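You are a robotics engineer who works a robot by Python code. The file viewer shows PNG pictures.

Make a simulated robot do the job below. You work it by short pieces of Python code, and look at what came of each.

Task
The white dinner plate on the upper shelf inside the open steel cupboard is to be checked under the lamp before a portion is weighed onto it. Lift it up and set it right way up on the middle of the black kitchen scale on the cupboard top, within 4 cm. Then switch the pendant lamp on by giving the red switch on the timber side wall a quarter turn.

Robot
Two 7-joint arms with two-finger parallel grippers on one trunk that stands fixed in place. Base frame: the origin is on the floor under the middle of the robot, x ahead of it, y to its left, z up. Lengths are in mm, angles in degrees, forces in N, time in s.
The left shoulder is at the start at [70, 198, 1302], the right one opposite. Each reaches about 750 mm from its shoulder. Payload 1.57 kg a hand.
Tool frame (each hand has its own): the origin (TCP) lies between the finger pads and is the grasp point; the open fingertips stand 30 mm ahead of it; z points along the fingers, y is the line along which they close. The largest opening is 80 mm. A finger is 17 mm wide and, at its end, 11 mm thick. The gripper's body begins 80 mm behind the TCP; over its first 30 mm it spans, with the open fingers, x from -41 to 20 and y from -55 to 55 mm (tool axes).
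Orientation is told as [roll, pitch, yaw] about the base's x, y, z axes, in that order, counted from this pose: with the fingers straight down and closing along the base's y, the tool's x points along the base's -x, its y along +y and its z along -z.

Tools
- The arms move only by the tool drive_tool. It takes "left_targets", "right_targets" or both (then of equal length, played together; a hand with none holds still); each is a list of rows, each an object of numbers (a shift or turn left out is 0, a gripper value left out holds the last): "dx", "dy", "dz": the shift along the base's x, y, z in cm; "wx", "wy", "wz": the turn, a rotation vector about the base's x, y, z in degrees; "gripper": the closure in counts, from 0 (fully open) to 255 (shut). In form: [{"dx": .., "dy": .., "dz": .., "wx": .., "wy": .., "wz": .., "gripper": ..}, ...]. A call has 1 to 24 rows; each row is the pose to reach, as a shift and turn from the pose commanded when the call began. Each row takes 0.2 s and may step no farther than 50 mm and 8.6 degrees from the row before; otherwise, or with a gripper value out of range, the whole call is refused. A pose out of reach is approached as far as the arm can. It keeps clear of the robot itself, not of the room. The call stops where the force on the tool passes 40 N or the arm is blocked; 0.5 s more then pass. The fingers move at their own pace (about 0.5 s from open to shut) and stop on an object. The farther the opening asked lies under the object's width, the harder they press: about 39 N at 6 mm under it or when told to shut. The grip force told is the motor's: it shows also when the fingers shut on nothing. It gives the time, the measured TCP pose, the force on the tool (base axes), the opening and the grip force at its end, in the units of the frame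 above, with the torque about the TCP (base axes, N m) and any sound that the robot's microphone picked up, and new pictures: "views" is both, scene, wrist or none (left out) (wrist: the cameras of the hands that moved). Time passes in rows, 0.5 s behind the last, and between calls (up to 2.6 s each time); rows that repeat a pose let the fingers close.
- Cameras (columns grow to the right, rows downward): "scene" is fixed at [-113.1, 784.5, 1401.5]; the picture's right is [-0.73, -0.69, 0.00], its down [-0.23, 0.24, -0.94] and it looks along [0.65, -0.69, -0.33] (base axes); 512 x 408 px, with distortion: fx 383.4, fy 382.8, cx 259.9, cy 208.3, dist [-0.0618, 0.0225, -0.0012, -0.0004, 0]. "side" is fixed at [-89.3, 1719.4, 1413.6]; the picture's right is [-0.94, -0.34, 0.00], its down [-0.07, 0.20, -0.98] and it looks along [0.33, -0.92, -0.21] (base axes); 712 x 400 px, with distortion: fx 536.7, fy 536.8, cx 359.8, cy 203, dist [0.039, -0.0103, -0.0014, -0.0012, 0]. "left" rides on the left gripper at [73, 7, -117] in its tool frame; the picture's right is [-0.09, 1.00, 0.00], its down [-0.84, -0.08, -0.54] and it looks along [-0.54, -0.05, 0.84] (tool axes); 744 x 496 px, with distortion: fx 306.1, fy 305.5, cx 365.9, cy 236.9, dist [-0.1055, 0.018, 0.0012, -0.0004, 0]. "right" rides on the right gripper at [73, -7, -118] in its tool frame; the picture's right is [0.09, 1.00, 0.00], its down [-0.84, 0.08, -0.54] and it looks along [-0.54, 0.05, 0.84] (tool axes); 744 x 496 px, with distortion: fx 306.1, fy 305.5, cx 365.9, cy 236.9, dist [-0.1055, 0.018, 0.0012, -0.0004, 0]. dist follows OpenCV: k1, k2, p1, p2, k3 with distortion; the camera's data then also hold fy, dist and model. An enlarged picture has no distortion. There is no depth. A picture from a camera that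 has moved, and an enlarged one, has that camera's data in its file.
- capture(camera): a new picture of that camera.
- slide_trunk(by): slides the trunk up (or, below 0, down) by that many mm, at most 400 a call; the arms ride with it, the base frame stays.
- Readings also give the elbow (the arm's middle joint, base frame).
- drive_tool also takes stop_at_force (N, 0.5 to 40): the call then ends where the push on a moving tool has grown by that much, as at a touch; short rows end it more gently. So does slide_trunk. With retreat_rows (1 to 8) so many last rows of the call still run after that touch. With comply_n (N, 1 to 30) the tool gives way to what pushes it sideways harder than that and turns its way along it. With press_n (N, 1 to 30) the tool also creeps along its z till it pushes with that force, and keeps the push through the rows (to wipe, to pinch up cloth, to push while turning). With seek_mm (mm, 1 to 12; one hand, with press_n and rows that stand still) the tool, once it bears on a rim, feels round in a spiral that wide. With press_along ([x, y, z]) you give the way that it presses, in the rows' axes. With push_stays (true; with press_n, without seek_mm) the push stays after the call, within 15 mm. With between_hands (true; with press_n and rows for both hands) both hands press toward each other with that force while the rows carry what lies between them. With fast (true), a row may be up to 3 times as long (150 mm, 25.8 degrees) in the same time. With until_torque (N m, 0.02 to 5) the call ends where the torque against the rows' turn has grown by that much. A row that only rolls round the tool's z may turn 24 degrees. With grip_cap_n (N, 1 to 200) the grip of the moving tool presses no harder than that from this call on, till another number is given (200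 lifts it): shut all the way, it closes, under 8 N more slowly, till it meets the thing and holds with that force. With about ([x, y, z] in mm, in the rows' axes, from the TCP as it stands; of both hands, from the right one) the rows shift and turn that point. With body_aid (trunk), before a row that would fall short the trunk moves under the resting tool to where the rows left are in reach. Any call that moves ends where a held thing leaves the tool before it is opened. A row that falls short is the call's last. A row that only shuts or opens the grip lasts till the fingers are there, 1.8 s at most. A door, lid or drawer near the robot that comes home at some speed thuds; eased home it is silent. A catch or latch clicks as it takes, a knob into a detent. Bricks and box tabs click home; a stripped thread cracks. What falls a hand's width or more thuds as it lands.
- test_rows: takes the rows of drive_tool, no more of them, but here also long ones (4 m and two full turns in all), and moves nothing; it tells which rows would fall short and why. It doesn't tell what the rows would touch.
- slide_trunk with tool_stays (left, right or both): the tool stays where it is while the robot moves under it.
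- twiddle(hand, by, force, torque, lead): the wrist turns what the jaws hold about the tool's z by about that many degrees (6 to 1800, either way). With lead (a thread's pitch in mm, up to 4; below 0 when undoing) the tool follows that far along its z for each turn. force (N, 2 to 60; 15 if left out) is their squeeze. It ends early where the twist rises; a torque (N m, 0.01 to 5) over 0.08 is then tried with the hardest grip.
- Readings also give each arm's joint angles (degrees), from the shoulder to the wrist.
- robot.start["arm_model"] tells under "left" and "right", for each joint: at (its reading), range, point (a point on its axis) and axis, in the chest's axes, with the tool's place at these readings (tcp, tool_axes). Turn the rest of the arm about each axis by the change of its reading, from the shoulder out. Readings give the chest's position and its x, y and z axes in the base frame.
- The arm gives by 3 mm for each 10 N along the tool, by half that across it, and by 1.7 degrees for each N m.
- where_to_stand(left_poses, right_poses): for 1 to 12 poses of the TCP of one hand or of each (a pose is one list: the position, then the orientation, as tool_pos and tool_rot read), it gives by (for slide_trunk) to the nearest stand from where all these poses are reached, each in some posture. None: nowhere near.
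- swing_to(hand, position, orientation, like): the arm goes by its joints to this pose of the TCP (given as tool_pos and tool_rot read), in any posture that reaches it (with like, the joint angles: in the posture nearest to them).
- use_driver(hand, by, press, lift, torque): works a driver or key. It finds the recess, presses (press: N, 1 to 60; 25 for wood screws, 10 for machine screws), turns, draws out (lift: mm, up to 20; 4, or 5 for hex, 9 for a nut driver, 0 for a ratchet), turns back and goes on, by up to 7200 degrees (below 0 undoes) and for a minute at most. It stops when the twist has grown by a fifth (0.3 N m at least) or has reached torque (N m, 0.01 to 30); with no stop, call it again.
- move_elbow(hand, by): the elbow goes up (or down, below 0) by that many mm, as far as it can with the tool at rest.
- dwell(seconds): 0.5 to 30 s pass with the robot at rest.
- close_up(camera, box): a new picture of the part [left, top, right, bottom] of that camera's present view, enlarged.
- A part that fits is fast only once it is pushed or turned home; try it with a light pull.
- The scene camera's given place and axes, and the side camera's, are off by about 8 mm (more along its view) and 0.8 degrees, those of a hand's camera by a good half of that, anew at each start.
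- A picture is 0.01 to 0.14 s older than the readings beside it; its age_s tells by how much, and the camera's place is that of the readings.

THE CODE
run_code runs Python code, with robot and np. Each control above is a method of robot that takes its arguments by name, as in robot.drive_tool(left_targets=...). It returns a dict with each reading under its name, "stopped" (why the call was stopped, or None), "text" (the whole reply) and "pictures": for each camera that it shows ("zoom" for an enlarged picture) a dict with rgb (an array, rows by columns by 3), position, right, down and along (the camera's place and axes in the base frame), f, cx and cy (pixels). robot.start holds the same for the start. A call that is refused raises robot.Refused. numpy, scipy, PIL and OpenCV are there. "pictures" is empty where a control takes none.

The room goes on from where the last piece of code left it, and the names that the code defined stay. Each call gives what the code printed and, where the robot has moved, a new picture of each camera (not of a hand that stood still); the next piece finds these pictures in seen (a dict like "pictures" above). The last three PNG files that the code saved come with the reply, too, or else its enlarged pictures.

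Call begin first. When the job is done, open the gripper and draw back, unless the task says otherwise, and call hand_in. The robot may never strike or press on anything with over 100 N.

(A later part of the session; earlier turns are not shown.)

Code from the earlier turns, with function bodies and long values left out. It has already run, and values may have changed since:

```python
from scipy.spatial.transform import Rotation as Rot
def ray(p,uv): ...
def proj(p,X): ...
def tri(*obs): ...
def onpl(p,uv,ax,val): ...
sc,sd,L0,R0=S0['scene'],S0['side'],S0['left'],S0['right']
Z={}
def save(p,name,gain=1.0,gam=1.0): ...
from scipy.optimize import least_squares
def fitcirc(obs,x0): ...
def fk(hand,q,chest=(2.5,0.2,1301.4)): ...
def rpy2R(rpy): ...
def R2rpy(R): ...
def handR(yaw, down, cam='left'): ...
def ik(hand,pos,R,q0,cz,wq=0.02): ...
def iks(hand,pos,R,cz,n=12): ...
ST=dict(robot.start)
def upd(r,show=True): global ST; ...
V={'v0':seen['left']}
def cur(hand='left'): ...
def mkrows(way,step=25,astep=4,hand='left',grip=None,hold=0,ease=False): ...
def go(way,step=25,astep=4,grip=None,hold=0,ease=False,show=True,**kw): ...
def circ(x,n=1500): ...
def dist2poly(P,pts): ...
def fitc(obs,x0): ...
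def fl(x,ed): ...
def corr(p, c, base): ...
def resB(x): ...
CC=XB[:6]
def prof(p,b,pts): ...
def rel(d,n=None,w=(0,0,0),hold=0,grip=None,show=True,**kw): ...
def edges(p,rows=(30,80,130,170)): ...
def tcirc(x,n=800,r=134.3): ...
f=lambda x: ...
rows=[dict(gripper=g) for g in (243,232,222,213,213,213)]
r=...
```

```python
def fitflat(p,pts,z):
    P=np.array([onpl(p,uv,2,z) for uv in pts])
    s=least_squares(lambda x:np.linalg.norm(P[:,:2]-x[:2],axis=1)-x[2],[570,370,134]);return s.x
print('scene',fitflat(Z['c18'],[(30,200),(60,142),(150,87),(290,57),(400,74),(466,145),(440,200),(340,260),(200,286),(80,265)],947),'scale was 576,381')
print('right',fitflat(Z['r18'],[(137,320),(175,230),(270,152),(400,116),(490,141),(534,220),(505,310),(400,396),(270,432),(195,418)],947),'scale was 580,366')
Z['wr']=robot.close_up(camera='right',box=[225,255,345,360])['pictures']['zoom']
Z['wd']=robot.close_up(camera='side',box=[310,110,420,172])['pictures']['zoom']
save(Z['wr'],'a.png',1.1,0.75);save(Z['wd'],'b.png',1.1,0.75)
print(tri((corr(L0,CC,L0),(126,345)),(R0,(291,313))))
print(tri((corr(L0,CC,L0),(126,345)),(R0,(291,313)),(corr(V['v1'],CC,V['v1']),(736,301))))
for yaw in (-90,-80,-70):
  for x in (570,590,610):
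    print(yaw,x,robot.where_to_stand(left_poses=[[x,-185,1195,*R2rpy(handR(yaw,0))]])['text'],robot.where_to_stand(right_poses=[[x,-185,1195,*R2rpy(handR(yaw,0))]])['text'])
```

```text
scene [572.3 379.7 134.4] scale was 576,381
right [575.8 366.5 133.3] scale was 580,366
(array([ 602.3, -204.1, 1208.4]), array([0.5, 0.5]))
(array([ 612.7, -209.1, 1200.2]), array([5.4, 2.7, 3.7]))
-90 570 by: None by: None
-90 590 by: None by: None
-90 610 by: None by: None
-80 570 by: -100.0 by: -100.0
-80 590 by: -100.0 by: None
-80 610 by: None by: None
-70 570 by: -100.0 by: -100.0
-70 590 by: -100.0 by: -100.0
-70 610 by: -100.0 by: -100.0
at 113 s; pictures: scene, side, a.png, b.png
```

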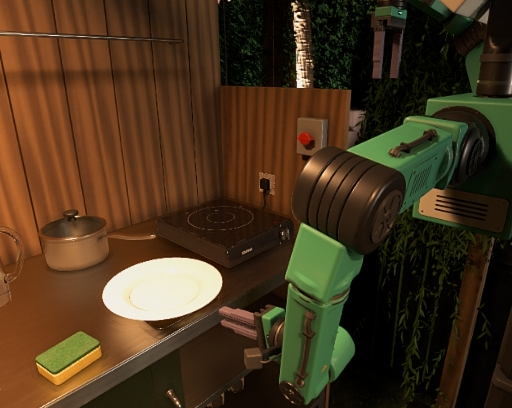

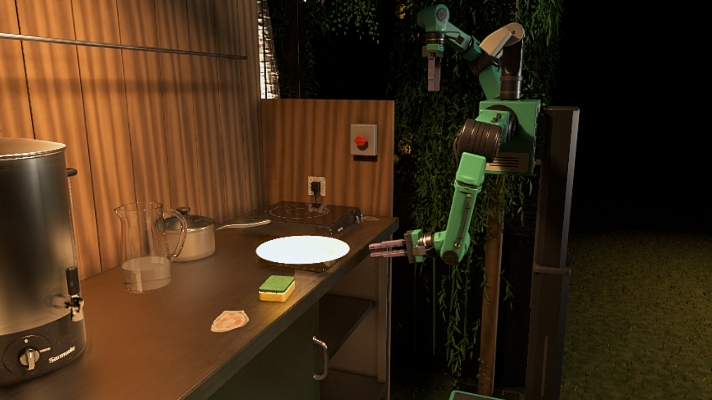

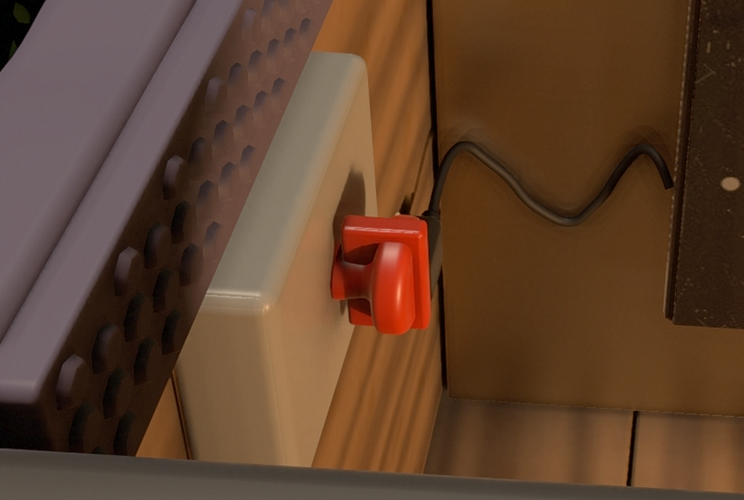

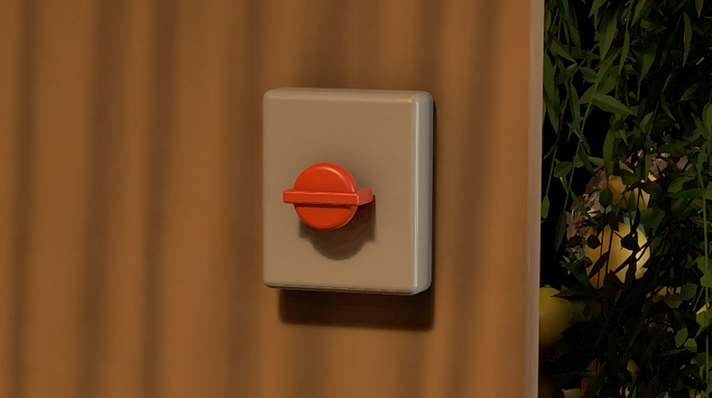

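```python
K=np.array([608,-210,1202.])
def knobR(phi,th):
    f,t=np.radians(phi),np.radians(th)
    u=np.array([-np.cos(f),0,np.sin(f)]);n=np.array([0,1.,0])
    z=-(np.cos(t)*n+np.sin(t)*u);x=-(np.cos(t)*u-np.sin(t)*n)
    return np.stack([x,np.cross(z,x),z],1)
q=np.array(ST['left_joint angles'])
for pos,Rw in [([350,330,1080],handR(-15,10)),([400,200,1150],handR(-45,5)),(K-130*knobR(0,25)[:,2],knobR(0,25))]:
    q,e=ik('left',np.array(pos,float),Rw,q,1295);print(q,round(e,1),fk('left',q,(2.5,.2,1295))[0][3])
qs=q
for cz in (1250,1200):
  for th in (25,30):
    q=qs;print(cz,th)
    for phi in (0,25,45,20,0,-25,-50):
        Rw=knobR(phi,th);q,e=ik('left',K-18*Rw[:,2],Rw,q,cz);print('  ',phi,q,round(e,1),fk('left',q,(2.5,.2,cz))[0][3])
```

```text
[  5.7 117.3 -74.5 120.8 -97.5 -60.4  90.9] 0.0 [  68.1  432.5 1386.8]
[  -4.   118.6  -36.5  122.5 -116.2  -47.9  112.2] 0.0 [  99.4  425.5 1398.9]
[ -65.   146.    51.1   92.1 -110.2  -26.7  127.7] 47.4 [ 276.   320.1 1372.7]
1250 25
   0 [ -65.   146.    71.2   96.3 -151.6   -5.3  171. ] 127.7 [ 274.7  316.2 1336.5]
   25 [ -65.   146.    67.3   96.4 -130.5   -5.9  171. ] 129.7 [ 275.2  316.8 1334.8]
   45 [ -65.   146.    66.    98.4 -113.1   -2.8  171. ] 148.9 [ 275.3  317.  1334.2]
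   20 [ -65.   146.    67.9   96.1 -134.7   -6.2  171. ] 127.1 [ 275.1  316.7 1335. ]
   0 [ -65.   146.    71.2   96.3 -151.6   -5.3  171. ] 127.7 [ 274.7  316.2 1336.5]
   -25 [ -65.   146.    60.7   92.  -109.8  -22.4  106.6] 143.0 [ 275.7  317.9 1331.8]
   -50 [ -65.   146.    57.6   91.  -108.5  -32.4   82.3] 162.7 [ 275.8  318.6 1330.5]
1250 30
   0 [ -65.   146.    72.2   97.9 -151.3   -0.1  171. ] 126.4 [ 274.6  316.1 1337. ]
   25 [ -65.   146.    68.8   97.5 -130.3   -0.7  171. ] 126.5 [ 275.   316.6 1335.4]
   45 [-65.  146.   65.9 108.6  79.1  -4.4 -21.1] 118.5 [ 275.3  317.  1334.1]
   20 [ -65.   146.    68.5  106.4  139.1    4.3 -102.5] 119.1 [ 275.   316.6 1335.3]
   0 [ -65.   146.    68.2  109.5  147.6   13.7 -128.8] 120.6 [ 275.1  316.6 1335.1]
   -25 [ -65.   146.    62.6  113.2  128.    26.2 -133.8] 135.0 [ 275.5  317.6 1332.7]
   -50 [ -65.   146.    56.9  113.8  111.    36.3 -142.4] 157.5 [ 275.8  318.7 1330.1]
1200 25
   0 [ -65.   146.    74.6   95.3 -151.1   -4.8  171. ] 115.8 [ 274.3  315.8 1288.1]
   25 [ -65.   146.    71.4   95.9 -129.6   -3.8  171. ] 126.7 [ 274.7  316.2 1286.6]
   45 [ -65.   146.    70.9   97.9 -111.7    0.6  171. ] 149.8 [ 274.8  316.3 1286.4]
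   20 [ -65.   146.    71.9   95.6 -134.    -4.4  171. ] 122.5 [ 274.7  316.1 1286.8]
   0 [ -65.   146.    74.6   95.3 -151.1   -4.8  171. ] 115.8 [ 274.3  315.8 1288.1]
   -25 [ -65.   146.    67.4   90.4 -118.3  -18.2  116. ] 128.7 [ 275.1  316.8 1284.8]
   -50 [ -65.   146.    63.1   89.3 -112.4  -29.3   87.5] 147.0 [ 275.5  317.5 1282.9]
1200 30
   0 [ -65.   146.    75.6   96.9 -150.8    0.6  171. ] 113.9 [ 274.2  315.7 1288.5]
   25 [ -65.   146.    73.    97.1 -129.5    1.6  171. ] 123.6 [ 274.5  316.  1287.3]
   45 [-65.  146.   72.3 107.5  85.1  -9.2 -25.3] 113.4 [ 274.6  316.1 1287. ]
   20 [-65.  146.   68.9 105.2  76.5  -1.  -39.6] 110.8 [ 275.   316.5 1285.5]
   0 [ -65.   146.    73.4  106.1  154.4    9.6 -134.5] 110.3 [ 274.5  315.9 1287.5]
   -25 [ -65.   146.    68.1  110.9  131.3   22.3 -135.5] 120.5 [ 275.1  316.7 1285.1]
   -50 [ -65.   146.    61.8  111.9  112.1   33.2 -141.6] 141.0 [ 275.6  317.7 1282.3]
at 113 s; pictures: none, as the robot has not moved
```

```python
cz=1230
for th in (25,):
    Rw=knobR(45,th)
    for q in iks('left',K-18*Rw[:,2],Rw,cz,n=16):
        print('sol')
        for phi in (45,20,0,-25,-50):
            Rw2=knobR(phi,th);q,e=ik('left',K-18*Rw2[:,2],Rw2,q,cz);print('  ',phi,q,round(e,1),fk('left',q,(2.5,.2,cz))[0][3])
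```

```text
sol
   45 [ 86.5   1.5 -84.2  40.7 -37.9  37.2  68.7] 0.0 [ 320.3  177.2 1218.5]
   20 [ 77.    5.7 -75.7  52.7 -44.7  23.8  43.8] 0.0 [ 316.5  196.4 1181. ]
   0 [ 66.    3.2 -64.3  54.9 -44.9  20.5  12.4] 0.0 [ 304.3  187.1 1139.8]
   -25 [ 56.5  -4.5 -52.1  50.1 -35.3  26.7 -35. ] 0.0 [ 285.9  156.8 1108.4]
   -50 [ 60.1 -10.6 -54.7  34.3 -14.4  42.5 -77. ] 0.0 [ 287.4  129.9 1124.3]
sol
   45 [ 81.3  -1.2 -68.6  37.8 -56.7  42.2  72.8] 0.0 [ 318.1  167.2 1203.3]
   20 [ 72.7   3.3 -65.2  50.7 -59.3  28.4  48.7] 0.0 [ 313.2  187.4 1167.4]
   0 [ 63.4   1.  -57.6  53.4 -55.3  23.7  16.5] 0.0 [ 300.6  179.4 1132.1]
   -25 [ 55.2  -6.2 -47.8  48.9 -42.   28.5 -32.4] 0.0 [ 283.1  150.9 1105.8]
   -50 [ 59.5 -11.7 -51.3  33.2 -18.8  43.3 -75.8] 0.0 [ 286.   126.2 1123.9]
sol
   45 [ 82.4   3.4 -65.   64.9  95.1 -38.7 -70.7] 0.0 [ 320.4  188.1 1209.2]
   20 [ 76.6   8.5 -69.8  76.2  80.6 -22.5 -79.8] 0.0 [ 316.5  209.6 1182.2]
   0 [ 75.2  10.5 -75.8  78.1  76.   -7.9 -92.7] 0.0 [ 314.2  217.3 1173.5]
   -25 [ 77.    9.1 -89.   70.8  60.4  16.2 -94.8] 0.0 [ 314.9  210.3 1174.8]
   -50 [  75.2    0.7  -94.8   51.    47.5   38.2 -102. ] 0.0 [ 311.5  173.9 1164.9]
sol
   45 [ 117.4   -8.5 -130.2   42.8 -152.8  -34.7 -121.2] 0.0 [ 294.9  140.5 1327. ]
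   20 [ 111.9    1.4 -116.8   55.5 -151.3  -19.5 -160. ] 0.0 [ 306.9  179.6 1312.7]
   0 [ 108.     3.5 -107.9   57.5 -163.   -14.5 -171. ] 36.0 [ 311.3  187.1 1300.3]
   -25 [ 118.6   -5.9 -117.6   54.3 -163.    -9.  -171. ] 129.2 [ 292.1  148.4 1337.4]
   -50 [ 132.2  -19.7 -128.2   65.  -163.    19.1 -171. ] 207.8 [ 250.3   93.6 1371.1]
at 113 s; pictures: none, as the robot has not moved
```

```python
cz=ST['chest position'][2]
Rl=knobR(0,28);pl=K-105*Rl[:,2]
ql,e=ik('left',pl,Rl,np.array([55,10,-64,70,-45,10,12.]),cz);print(pl,ql,e)
Rm=handR(-25,5);pm=np.array([400,130,1100.])
qm,e=ik('left',pm,Rm,np.array([5,60,-65,125,-70,-40,20.]),cz);print(qm,e)
qa=np.array(ST['left_joint angles'])
for A,B in ((qa,qm),(qm,ql)):
    for s in np.linspace(0,1,7):
        P,t,_=fk('left',A+(B-A)*s,(2.5,.2,cz));print(t,P[3],P[5])
    print()
```

```text
[ 558.7 -117.3 1202. ] [ 49.8  22.5 -62.3  80.8 -46.9  13.9   9.7] 0.00210223632370141
[  6.7  84.  -60.7 131.3 -79.4 -42.   44.9] 0.014018833575732111
[337.7 372.7 968.6] [  74.4  449.3 1283.2] [ 132.4  374.4 1012.6]
[357.4 332.6 976.9] [  76.8  448.9 1276.8] [ 152.4  343.9 1020.9]
[374.4 291.3 991. ] [  79.2  448.2 1270.6] [ 170.1  314.6 1033.7]
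[ 387.9  249.5 1010.7] [  81.7  447.5 1264.5] [ 185.1  287.1 1050.4]
[ 397.1  208.2 1035.9] [  84.3  446.5 1258.6] [ 197.   261.7 1070.5]
[ 401.3  168.1 1065.9] [  86.8  445.4 1252.8] [ 205.5  238.7 1093.4]
[ 400.  130. 1100.] [  89.5  444.2 1247.2] [ 210.4  218.3 1118.3]

[ 400.  130. 1100.] [  89.5  444.2 1247.2] [ 210.4  218.3 1118.3]
[ 443.5  115.2 1086.3] [ 105.6  431.3 1208.3] [ 256.6  207.8 1110.5]
[ 484.5   87.9 1083.6] [ 130.6  411.  1176.1] [ 304.   191.5 1111.1]
[ 520.1   48.7 1093.6] [ 162.   383.9 1153.1] [ 350.4  169.3 1120.8]
[ 546.6   -0.8 1117.3] [ 196.7  350.8 1141. ] [ 393.5  141.2 1139.6]
[ 560.5  -57.5 1154.2] [ 231.2  312.9 1140.4] [ 430.9  107.3 1167. ]
[ 558.7 -117.3 1202. ] [ 262.2  271.3 1150.9] [ 460.1   68.1 1202. ]
at 113 s; pictures: none, as the robot has not moved
```

```python
r=upd(robot.swing_to(hand='left',position=pm.tolist(),orientation=R2rpy(Rm).tolist(),like=qm.tolist()))
r=upd(robot.drive_tool(left_targets=[dict(gripper=0)]),False)
r=upd(robot.swing_to(hand='left',position=pl.tolist(),orientation=R2rpy(Rl).tolist(),like=ql.tolist()))
V['w1']=robot.capture(camera='left')['pictures']['left']
uv=proj(V['w1'],K)[0];print(uv)
Z['w1']=robot.close_up(camera='left',box=[int(uv[0]-120),max(0,int(uv[1]-80)),int(uv[0]+120),max(0,int(uv[1]-80))+160])['pictures']['zoom']
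save(Z['w1'],'a.png',1.1,0.8)
```

```text
t 114.3 stopped None
  tool_pos [398.3, 130.1, 1101.0];  tool_rot [84.8, 0.0, -115.1];  ft_force [1.2, 0.7, 0.5];  moment [-0.01, -0.05, 0.02];  opening 12.6;  gripper_force 0.1;  joint angles [5.9, 84.0, -60.1, 131.7, -79.0, -42.1, 44.1];  elbow [88.8, 442.9, 1247.2];  chest position [1.5, 1.4, 1297.9];
t 118.8 stopped None
  tool_pos [559.2, -116.7, 1201.7];  tool_rot [89.8, 0.1, -152.0];  ft_force [0.7, -0.4, 0.1];  moment [0.0, -0.02, 0.02];  opening 80.2;  gripper_force 0.1;  joint angles [99.7, 24.9, -116.4, 79.1, -109.3, -23.0, 120.6];  elbow [308.0, 281.4, 1320.7];  chest position [3.3, -0.7, 1296.0];
[364.9 157.8]
at 119 s; pictures: scene, left, side, a.png
```

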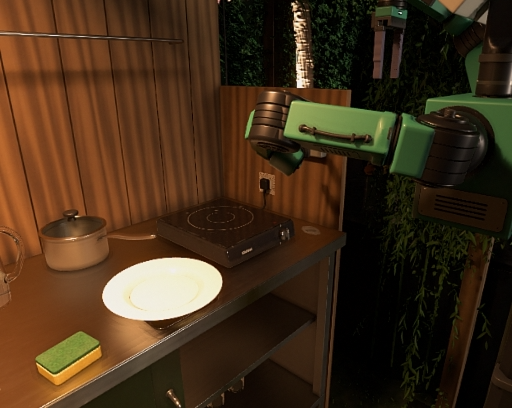

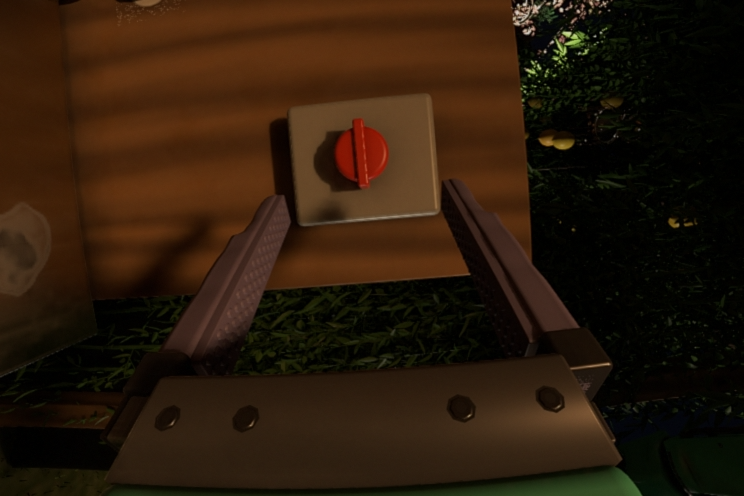

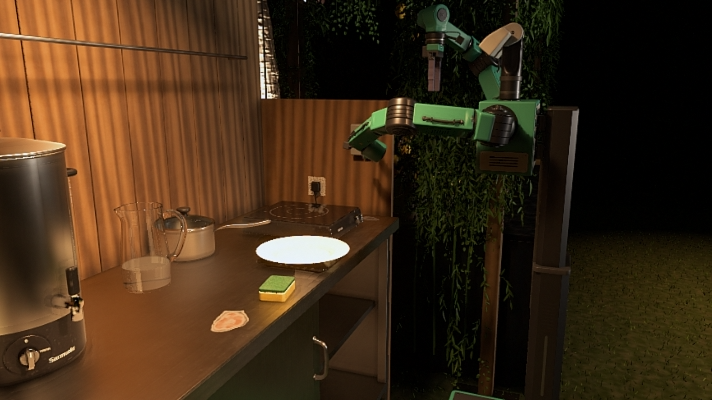

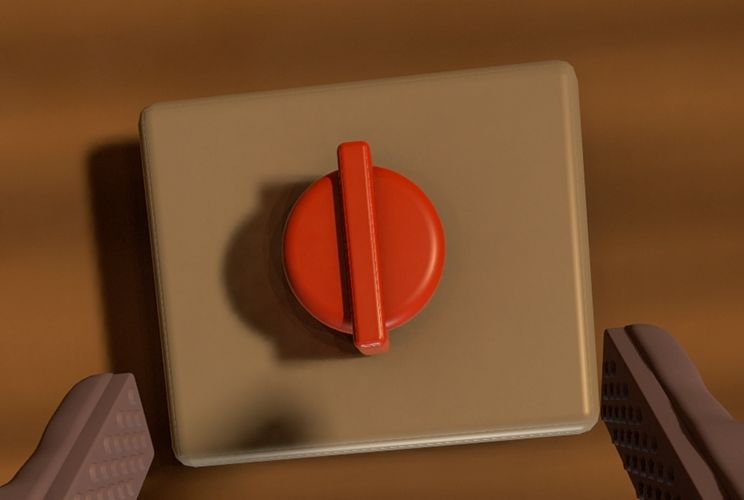

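```python
def look(nm):
    V[nm]=robot.capture(camera='left')['pictures']['left']
    uv=proj(V[nm],K)[0];t=max(0,int(uv[1]-70))
    Z[nm]=robot.close_up(camera='left',box=[int(uv[0]-105),t,int(uv[0]+105),t+140])['pictures']['zoom']
r=go([([545,-120,1120],knobR(0,28))],step=15,hold=2);look('w2')
r=go([([520,-140,1215],knobR(0,55))],step=15,hold=2);look('w3')
save(Z['w2'],'a.png',1.1,0.8);save(Z['w3'],'b.png',1.1,0.8)
```

```text
t 120.5 stopped None
  tool_pos [543.4, -118.7, 1119.7];  tool_rot [89.8, 0.1, -152.0];  ft_force [0.4, -0.3, 0.3];  moment [0.02, 0.0, -0.01];  opening 80.2;  gripper_force 0.0;  joint angles [86.4, 23.0, -115.5, 74.4, -109.2, -28.7, 110.6];  elbow [308.0, 273.7, 1269.7];  chest position [3.4, -0.9, 1296.0];
t 122.6 stopped None
  tool_pos [518.9, -141.1, 1213.2];  tool_rot [90.2, -0.1, -124.9];  ft_force [0.7, -0.1, -0.4];  moment [0.01, 0.02, 0.03];  opening 80.2;  gripper_force 0.0;  joint angles [80.3, 21.3, -105.9, 103.3, -27.6, -52.5, 21.5];  elbow [309.5, 263.9, 1251.0];  chest position [3.6, -0.1, 1295.3];
at 123 s; pictures: scene, left, side, a.png, b.png
```

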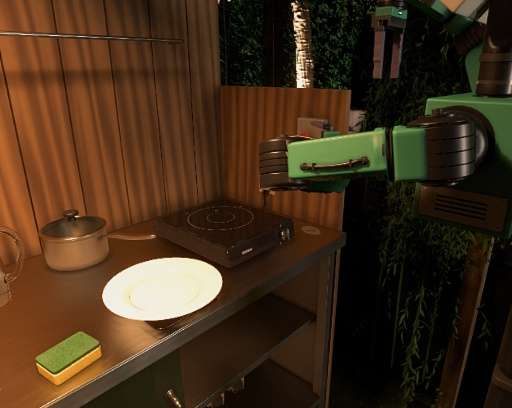

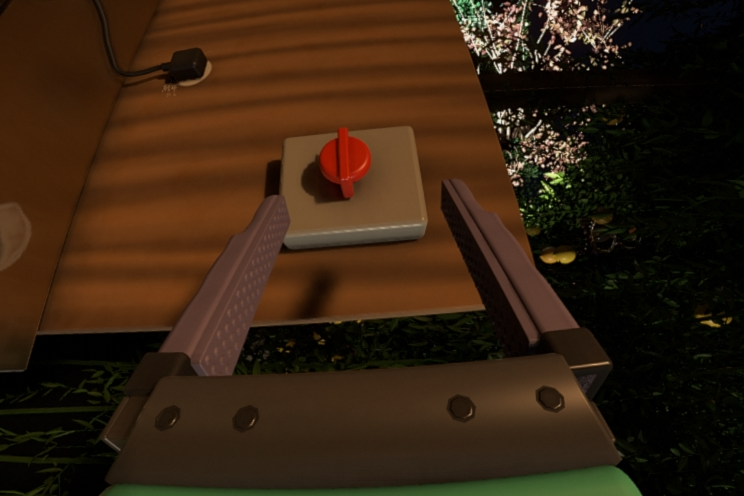

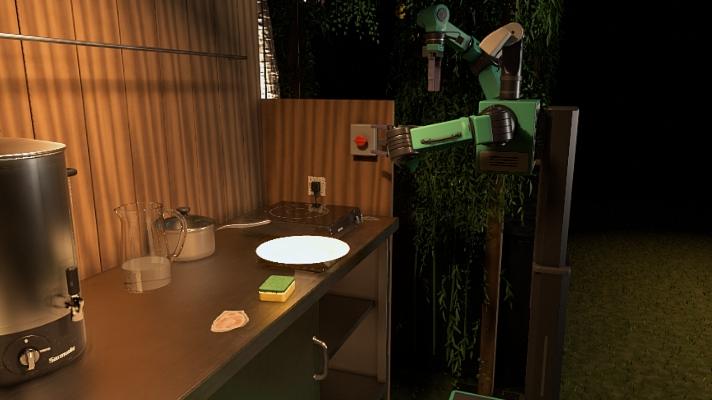

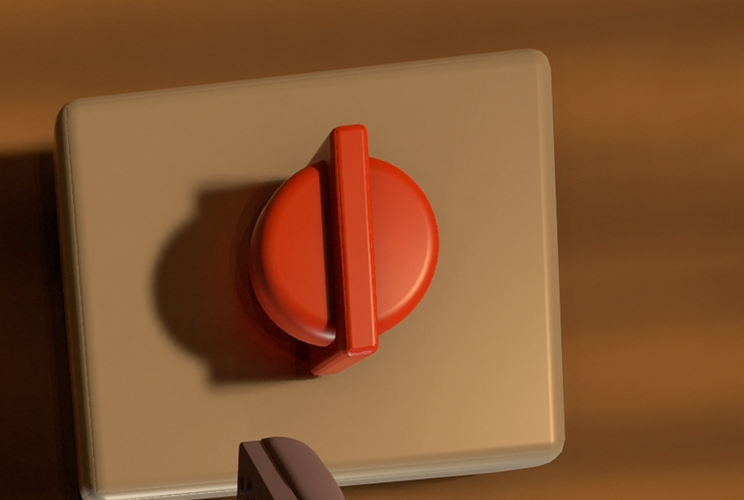

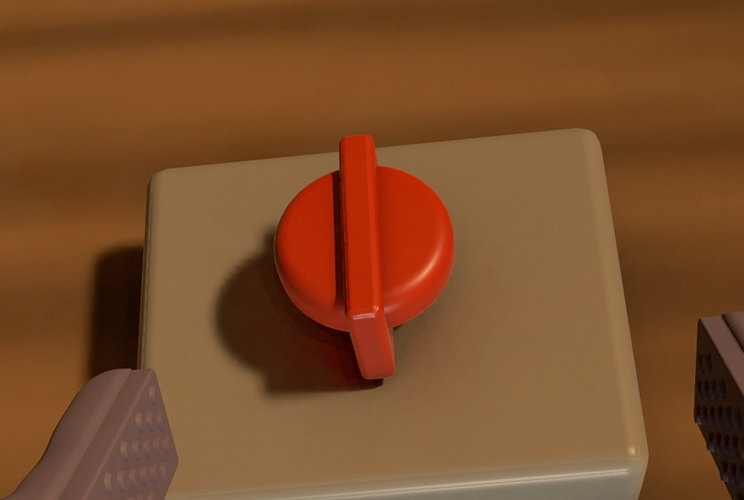

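```python
W=[corr(Z[k],CC,V[k]) for k in('w1','w2','w3')]
A,e=tri((W[0],(353,143)),(W[1],(350,127)),(W[2],(357,136)));print('far end',A,e)
B,e=tri((W[0],(370,343)),(W[1],(362,351)),(W[2],(366,314)));print('near end',B,e)
print('back of wing',tri((W[0],(375,353)),(W[1],(325,373)),(W[2],(379,377))))
print('mid',(A+B)/2,np.linalg.norm(A-B))
for nm,o in [('box +x top',[(570,65),(544,54),(592,132)]),('box +x bot',[(149,108),(72,104),(158,174)]),('box -x top',[(592,421),(557,445),(636,455)])]:
    print(nm,tri(*zip(W,o)))
d1=[(283,250),(300,195),(330,174),(400,175),(432,203),(445,245),(430,297),(395,326),(320,319),(293,288)]
d2=[(248,255),(265,205),(305,167),(390,163),(425,193),(439,240),(425,290),(390,326),(290,337),(258,300)]
d3=[(275,245),(292,198),(325,175),(405,173),(440,201),(454,245),(440,292),(405,321),(315,320),(285,287)]
def disc(x,n=400):
    a=np.linspace(0,2*np.pi,n);return np.c_[x[0]+x[3]*np.cos(a),np.full(n,x[1]),x[2]+x[3]*np.sin(a)]
s=least_squares(lambda x:np.concatenate([dist2poly(proj(w,disc(x)),np.array(d,float)) for w,d in zip(W,(d1,d2,d3))]),[608,-215,1200,19]);print('disc',s.x,s.fun)
```

```text
far end [ 633.6 -198.9 1202.4] [0.3 0.3 0.2]
near end [ 587.  -200.1 1202.6] [0.5 0.3 0.4]
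back of wing (array([ 586.9, -225.7, 1202.3]), array([0.4, 0.3, 0.2]))
mid [ 610.3 -199.5 1202.5] 46.58561395818432
box +x top (array([ 658.4, -231.7, 1260. ]), array([0.2, 0.3, 0.2]))
box +x bot (array([ 658.2, -231.2, 1146.1]), array([0.2, 0.8, 0.8]))
box -x top (array([ 564.4, -231.1, 1259.1]), array([0.8, 1. , 0.2]))
disc [ 610.5 -207.9 1202.3   20.7] [2.  0.3 2.1 3.2 3.  3.3 3.  2.2 2.2 2.7 0.4 3.  1.7 3.7 4.8 2.6 1.8 4.8 3.3 0.8 1.9 4.8 5.3 2.5 2.2 2.9 4.1 7.8 5.5 1.8]
at 123 s; pictures: none, as the robot has not moved
```

```python
K=np.array([610.4,-208,1202.4]);TH=25
r=upd(robot.slide_trunk(by=-65,tool_stays='left'))
Rk=knobR(45,TH)
way=[(K-95*knobR(20,35)[:,2],knobR(20,35)),(K-70*Rk[:,2],Rk)]
rows=mkrows(way,step=12,astep=4);print(len(rows),robot.test_rows(left_targets=rows)['text'])
r=go(way,step=12,astep=4,hold=2,grip=60)
way=[(K-18*Rk[:,2],Rk)]+[(K-18*knobR(f,TH)[:,2],knobR(f,TH)) for f in range(35,-56,-10)]
print(robot.test_rows(left_targets=mkrows(way,step=30,astep=6))['text'])
look('w4');save(Z['w4'],'a.png',1.1,0.8)
```

```text
t 124.3 stopped None
  tool_pos [518.4, -140.7, 1213.7];  tool_rot [90.5, -0.2, -124.9];  ft_force [0.0, 0.0, 0.6];  moment [-0.01, -0.01, 0.01];  opening 80.2;  gripper_force 0.0;  joint angles [88.6, 22.3, -102.6, 108.6, -15.3, -53.2, 15.6];  elbow [309.7, 267.6, 1219.8];  chest position [1.4, -0.7, 1232.1];
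15 every row is in reach
t 128.0 stopped None
  tool_pos [591.1, -145.1, 1224.3];  tool_rot [67.0, -40.0, -146.6];  ft_force [0.6, -0.4, 0.0];  moment [-0.02, 0.0, 0.0];  opening 60.9;  gripper_force 0.0;  joint angles [113.9, 14.0, -127.0, 73.3, 34.2, 25.0, 32.5];  elbow [304.3, 235.2, 1317.2];  chest position [1.9, -0.4, 1232.0];
every row is in reach
at 128 s; pictures: scene, right, left, side, a.png
```

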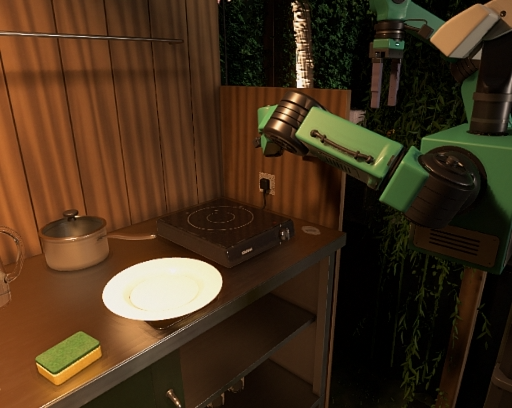

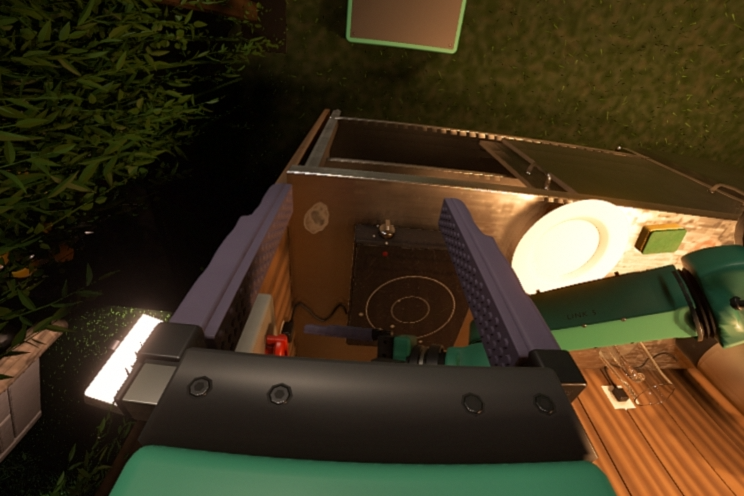

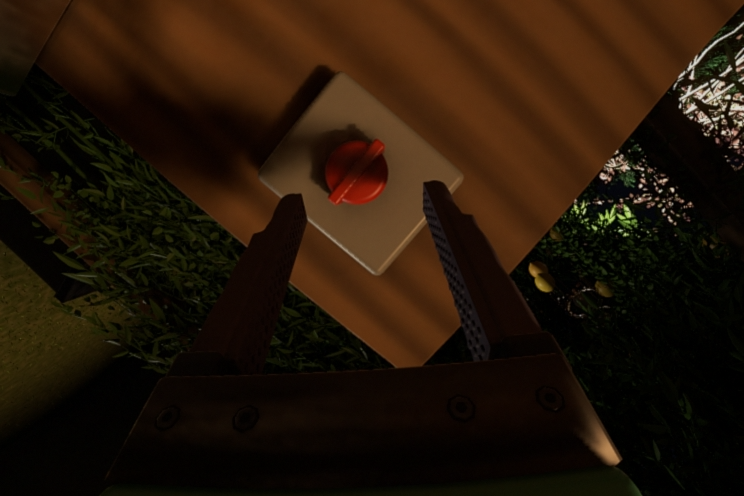

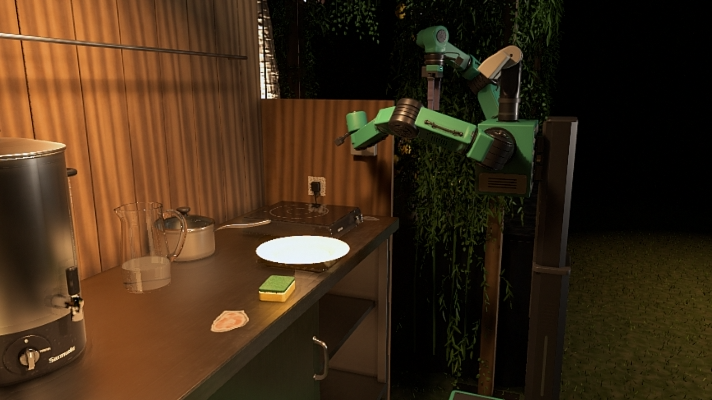

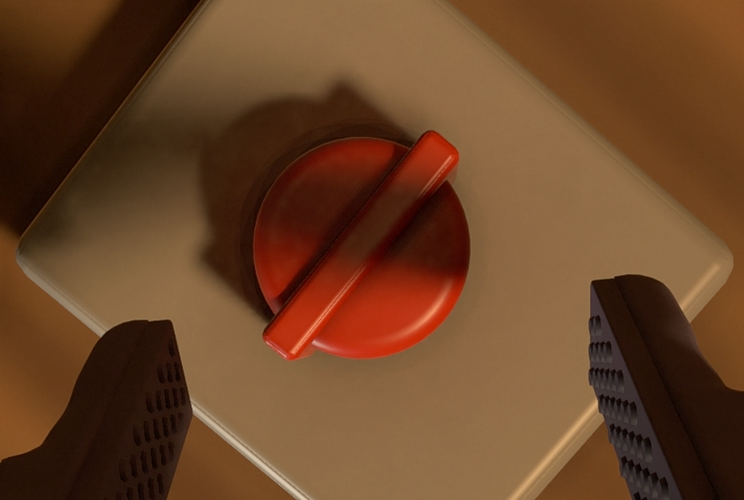

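```python
w=corr(Z['w4'],CC,V['w4'])
print((onpl(w,(445,141),1,-199.5)+onpl(w,(277,349),1,-199.5))/2)
r=go([(K-18*Rk[:,2],Rk)],step=5,hold=2,stop_at_force=5)
p,R=cur();print('knob in tool',R.T@(K-p))
look('w5');save(Z['w5'],'a.png',1.3,0.7)
```

```text
[ 611.5 -199.5 1202.2]
t 130.8 stopped None
  tool_pos [604.8, -191.5, 1208.6];  tool_rot [67.0, -40.0, -146.6];  ft_force [-0.7, -0.1, 0.3];  moment [0.01, 0.0, -0.01];  opening 60.9;  gripper_force 0.0;  joint angles [108.7, 2.7, -127.9, 59.6, 36.3, 26.5, 33.8];  elbow [311.9, 184.9, 1298.7];  chest position [4.2, -1.0, 1233.5];
knob in tool [ 0.6 -0.4 18.5]
at 131 s; pictures: scene, left, side, a.png
```

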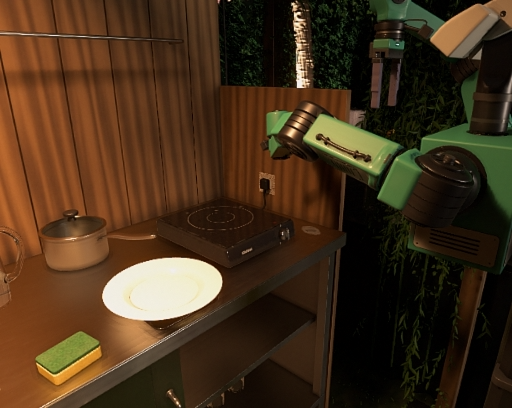

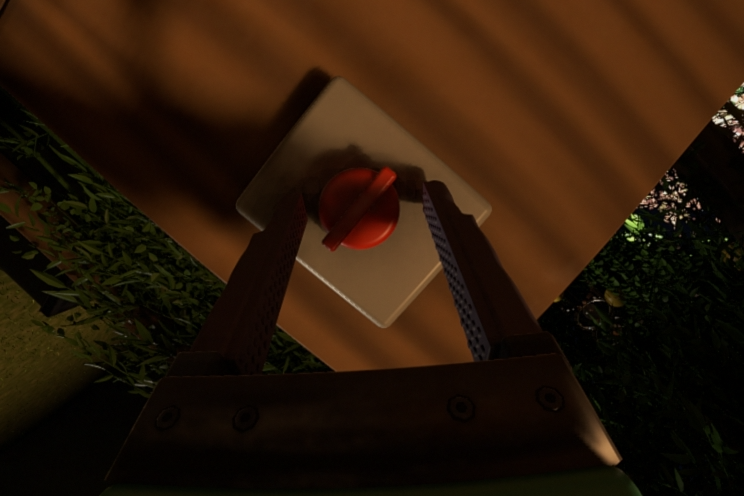

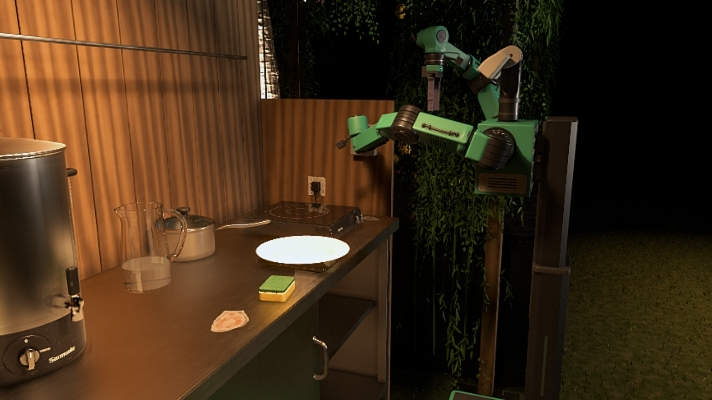

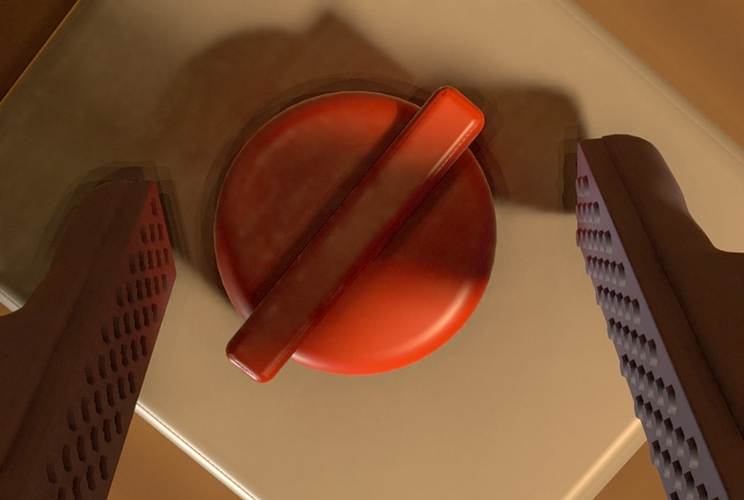

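```python
w=corr(Z['w5'],CC,V['w5']);p,R=cur()
M=(onpl(w,(466,102),1,-199.5)+onpl(w,(244,366),1,-199.5))/2;print(M)
M[1]=-208;off=R.T@(M-p);print('knob in tool',off)
print(proj(w,[p+R@np.array([8.5,s*31.5,30]) for s in(-1,1)]),'seen (157,181),(580,140)')
r=rel(R[:,1]*np.clip(off[1],-3,3),n=2,hold=2,show=False)
rows=[dict(gripper=g) for g in (90,110,125,140,160,200,255,255,255)]
r=upd(robot.drive_tool(left_targets=rows))
look('w6');save(Z['w6'],'a.png',1.3,0.7)
```

```text
[ 611.7 -199.5 1201.3]
knob in tool [ 2.1 -0.2 19.2]
[[147.6 182.5]
 [566.1 144.5]] seen (157,181),(580,140)
t 134.7 stopped None
  tool_pos [602.6, -192.9, 1206.6];  tool_rot [66.9, -40.0, -146.5];  ft_force [-2.4, -1.6, -0.7];  moment [0.34, 0.03, 0.08];  opening 39.4;  gripper_force 38.3;  joint angles [108.5, 2.4, -128.0, 59.4, 36.2, 26.5, 33.9];  elbow [311.8, 187.7, 1295.8];  chest position [2.3, -0.8, 1233.0];
at 135 s; pictures: scene, left, side, a.png
```

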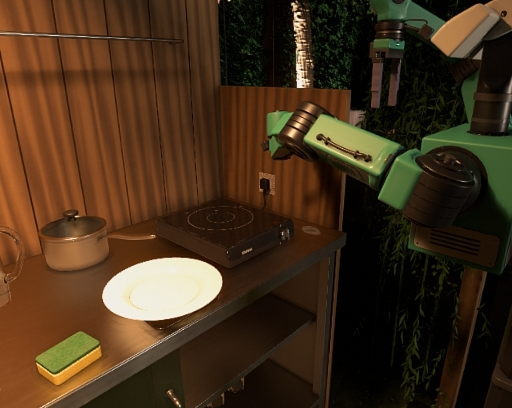

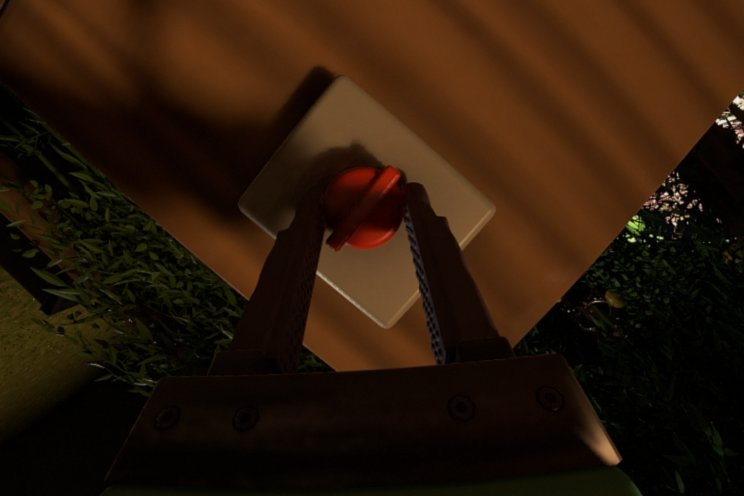

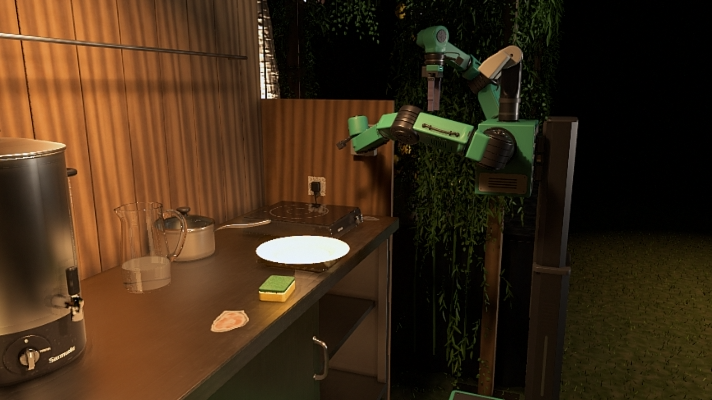

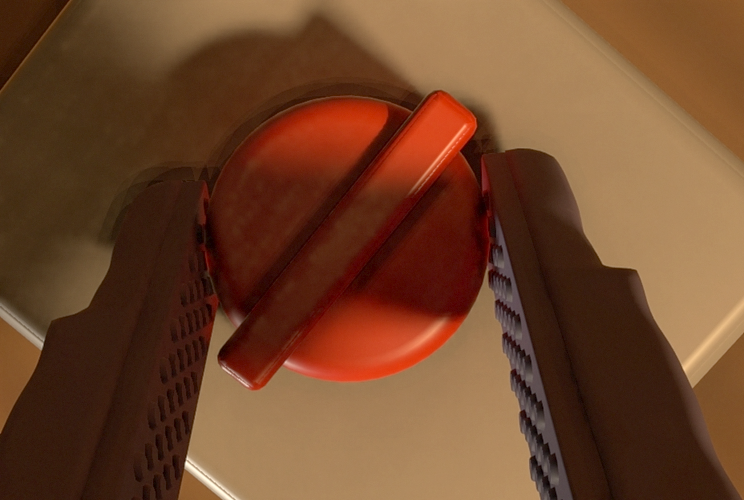

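```python
KT=np.array([1.3,0,18.5])
def turn(deg,stepd=2.5,tq=0.6,shift=(0,0,0)):
    p,R=cur();n=int(np.ceil(abs(deg)/stepd))
    rows=[dict(dx=shift[0]/10*i/n,dy=shift[1]/10*i/n,dz=shift[2]/10*i/n,wy=-deg*i/n) for i in range(1,n+1)]
    r=upd(robot.drive_tool(left_targets=rows+[rows[-1]]*2,about=(R@KT).tolist(),until_torque=tq))
    print([l for l in r['text'].split('\n') if not l.startswith(('left_','right_','chest','trunk','time'))])
    p,R=cur();Kp=p+R@KT
    print('turned',np.degrees(Rot.from_matrix(R@RG0.T).as_rotvec()),'knob pt',Kp,'moment at knob',np.round(np.array(r['left_moment'])-np.cross(R@KT/1000,r['left_ft_force']),2).tolist())
    return r
RG0=cur()[1];print(cur()[0]+RG0@KT)
r=turn(15)
look('w7');save(Z['w7'],'a.png',1.3,0.7)
```

```text
[ 608.9 -209.1 1200.2]
t 135.6 stopped stopped in row 3 (left hand): the torque grew by the amount asked; the commanded pose is now the measured one
  tool_pos [602.3, -192.9, 1206.6];  tool_rot [67.5, -39.1, -147.0];  ft_force [-2.8, -0.8, -0.4];  moment [-0.1, -0.01, -0.07];  opening 39.3;  gripper_force 38.5;  joint angles [108.2, 3.3, -126.7, 60.6, 35.7, 25.4, 32.4];  elbow [314.5, 189.5, 1296.1];  chest position [3.5, -2.3, 1232.3];
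["left joints allow a turn about the tool's z of: [240.0, -150.0]", 'stopped in row 3 (left hand): the torque grew by the amount asked; the commanded pose is now the measured one']
turned [ 0.1 -1.  -0.1] knob pt [ 608.7 -209.1 1200.3] moment at knob [-0.1, -0.03, -0.02]
at 136 s; pictures: scene, side, a.png
```

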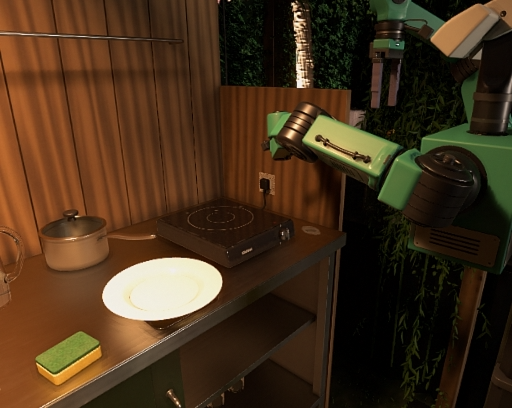

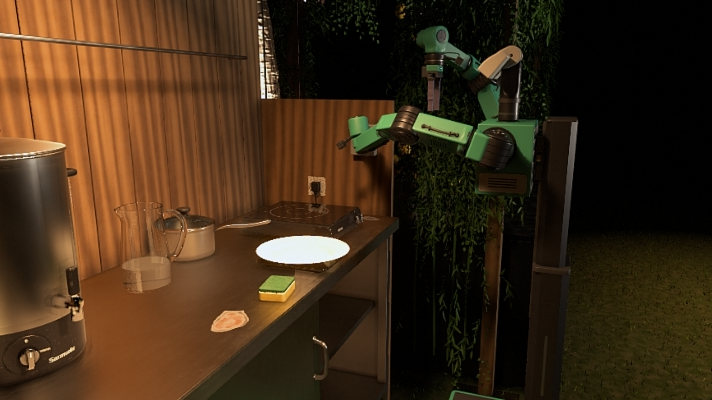

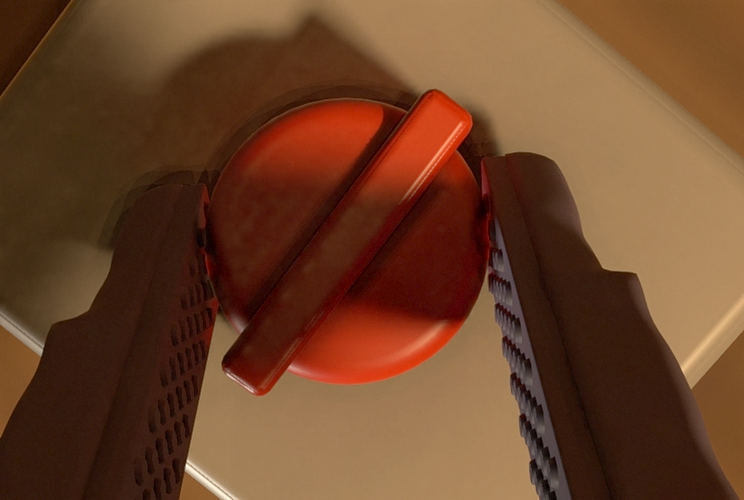

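```python
r=turn(-10,stepd=2)
look('w8');save(Z['w8'],'a.png',1.3,0.7)
```

```text
t 137.1 stopped None
  tool_pos [604.4, -192.9, 1208.8];  tool_rot [59.3, -47.5, -141.4];  ft_force [0.4, 0.4, -0.4];  moment [0.0, -0.01, 0.03];  opening 39.3;  gripper_force 37.9;  joint angles [109.5, -1.5, -133.6, 51.9, 35.3, 35.0, 48.5];  elbow [313.0, 171.4, 1299.2];  chest position [5.0, -0.2, 1233.7];
["left joints allow a turn about the tool's z of: [240.0, -130.0]"]
turned [ 0.   9.3 -0.2] knob pt [ 609.6 -209.1 1201.5] moment at knob [-0.01, -0.01, 0.02]
at 137 s; pictures: scene, left, side, a.png
```

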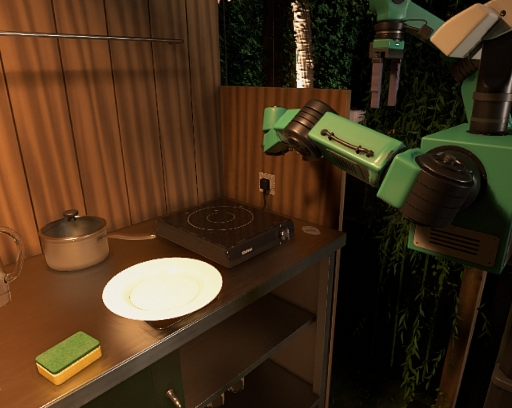

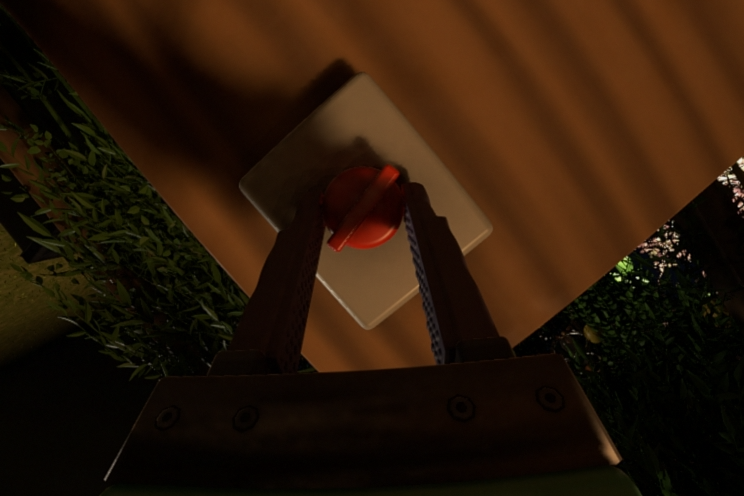

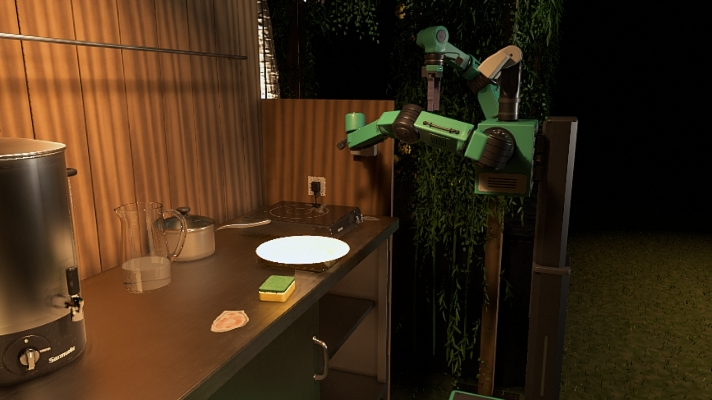

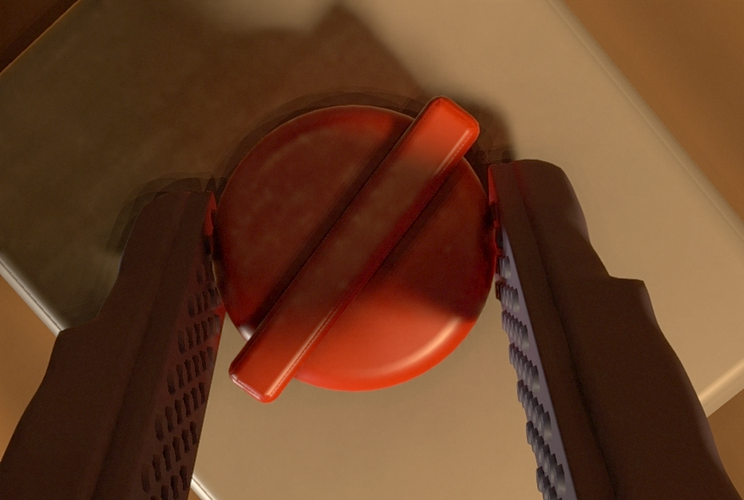

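```python
r=upd(robot.drive_tool(left_targets=[dict(gripper=25)]*3),False);print(r['left_opening'])
K2=np.array([610.0,-208.5,1201.7])
way=[(K2-18.5*knobR(f,TH)[:,2],knobR(f,TH)) for f in (45,30,15,0,-12,-24,-36)]
rows=mkrows(way,step=30,astep=5.2);print(len(rows),robot.test_rows(left_targets=rows)['text'])
r=go(way,step=30,astep=5.2,hold=2,stop_at_force=8)
p,R=cur();print('knob in tool',R.T@(K2-p))
look('w9');save(Z['w9'],'a.png',1.3,0.7)
```

```text
72.5
20 every row is in reach
t 144.3 stopped None
  tool_pos [604.1, -192.5, 1197.0];  tool_rot [107.2, 32.3, -149.9];  ft_force [-0.1, 0.7, 0.7];  moment [0.01, 0.0, 0.05];  opening 72.5;  gripper_force 0.0;  joint angles [59.5, -2.0, -63.0, 50.6, -7.5, 28.3, -63.7];  elbow [290.5, 165.5, 1119.1];  chest position [4.9, -0.4, 1233.7];
knob in tool [ 0.   0.3 17.7]
at 144 s; pictures: scene, left, side, a.png
```

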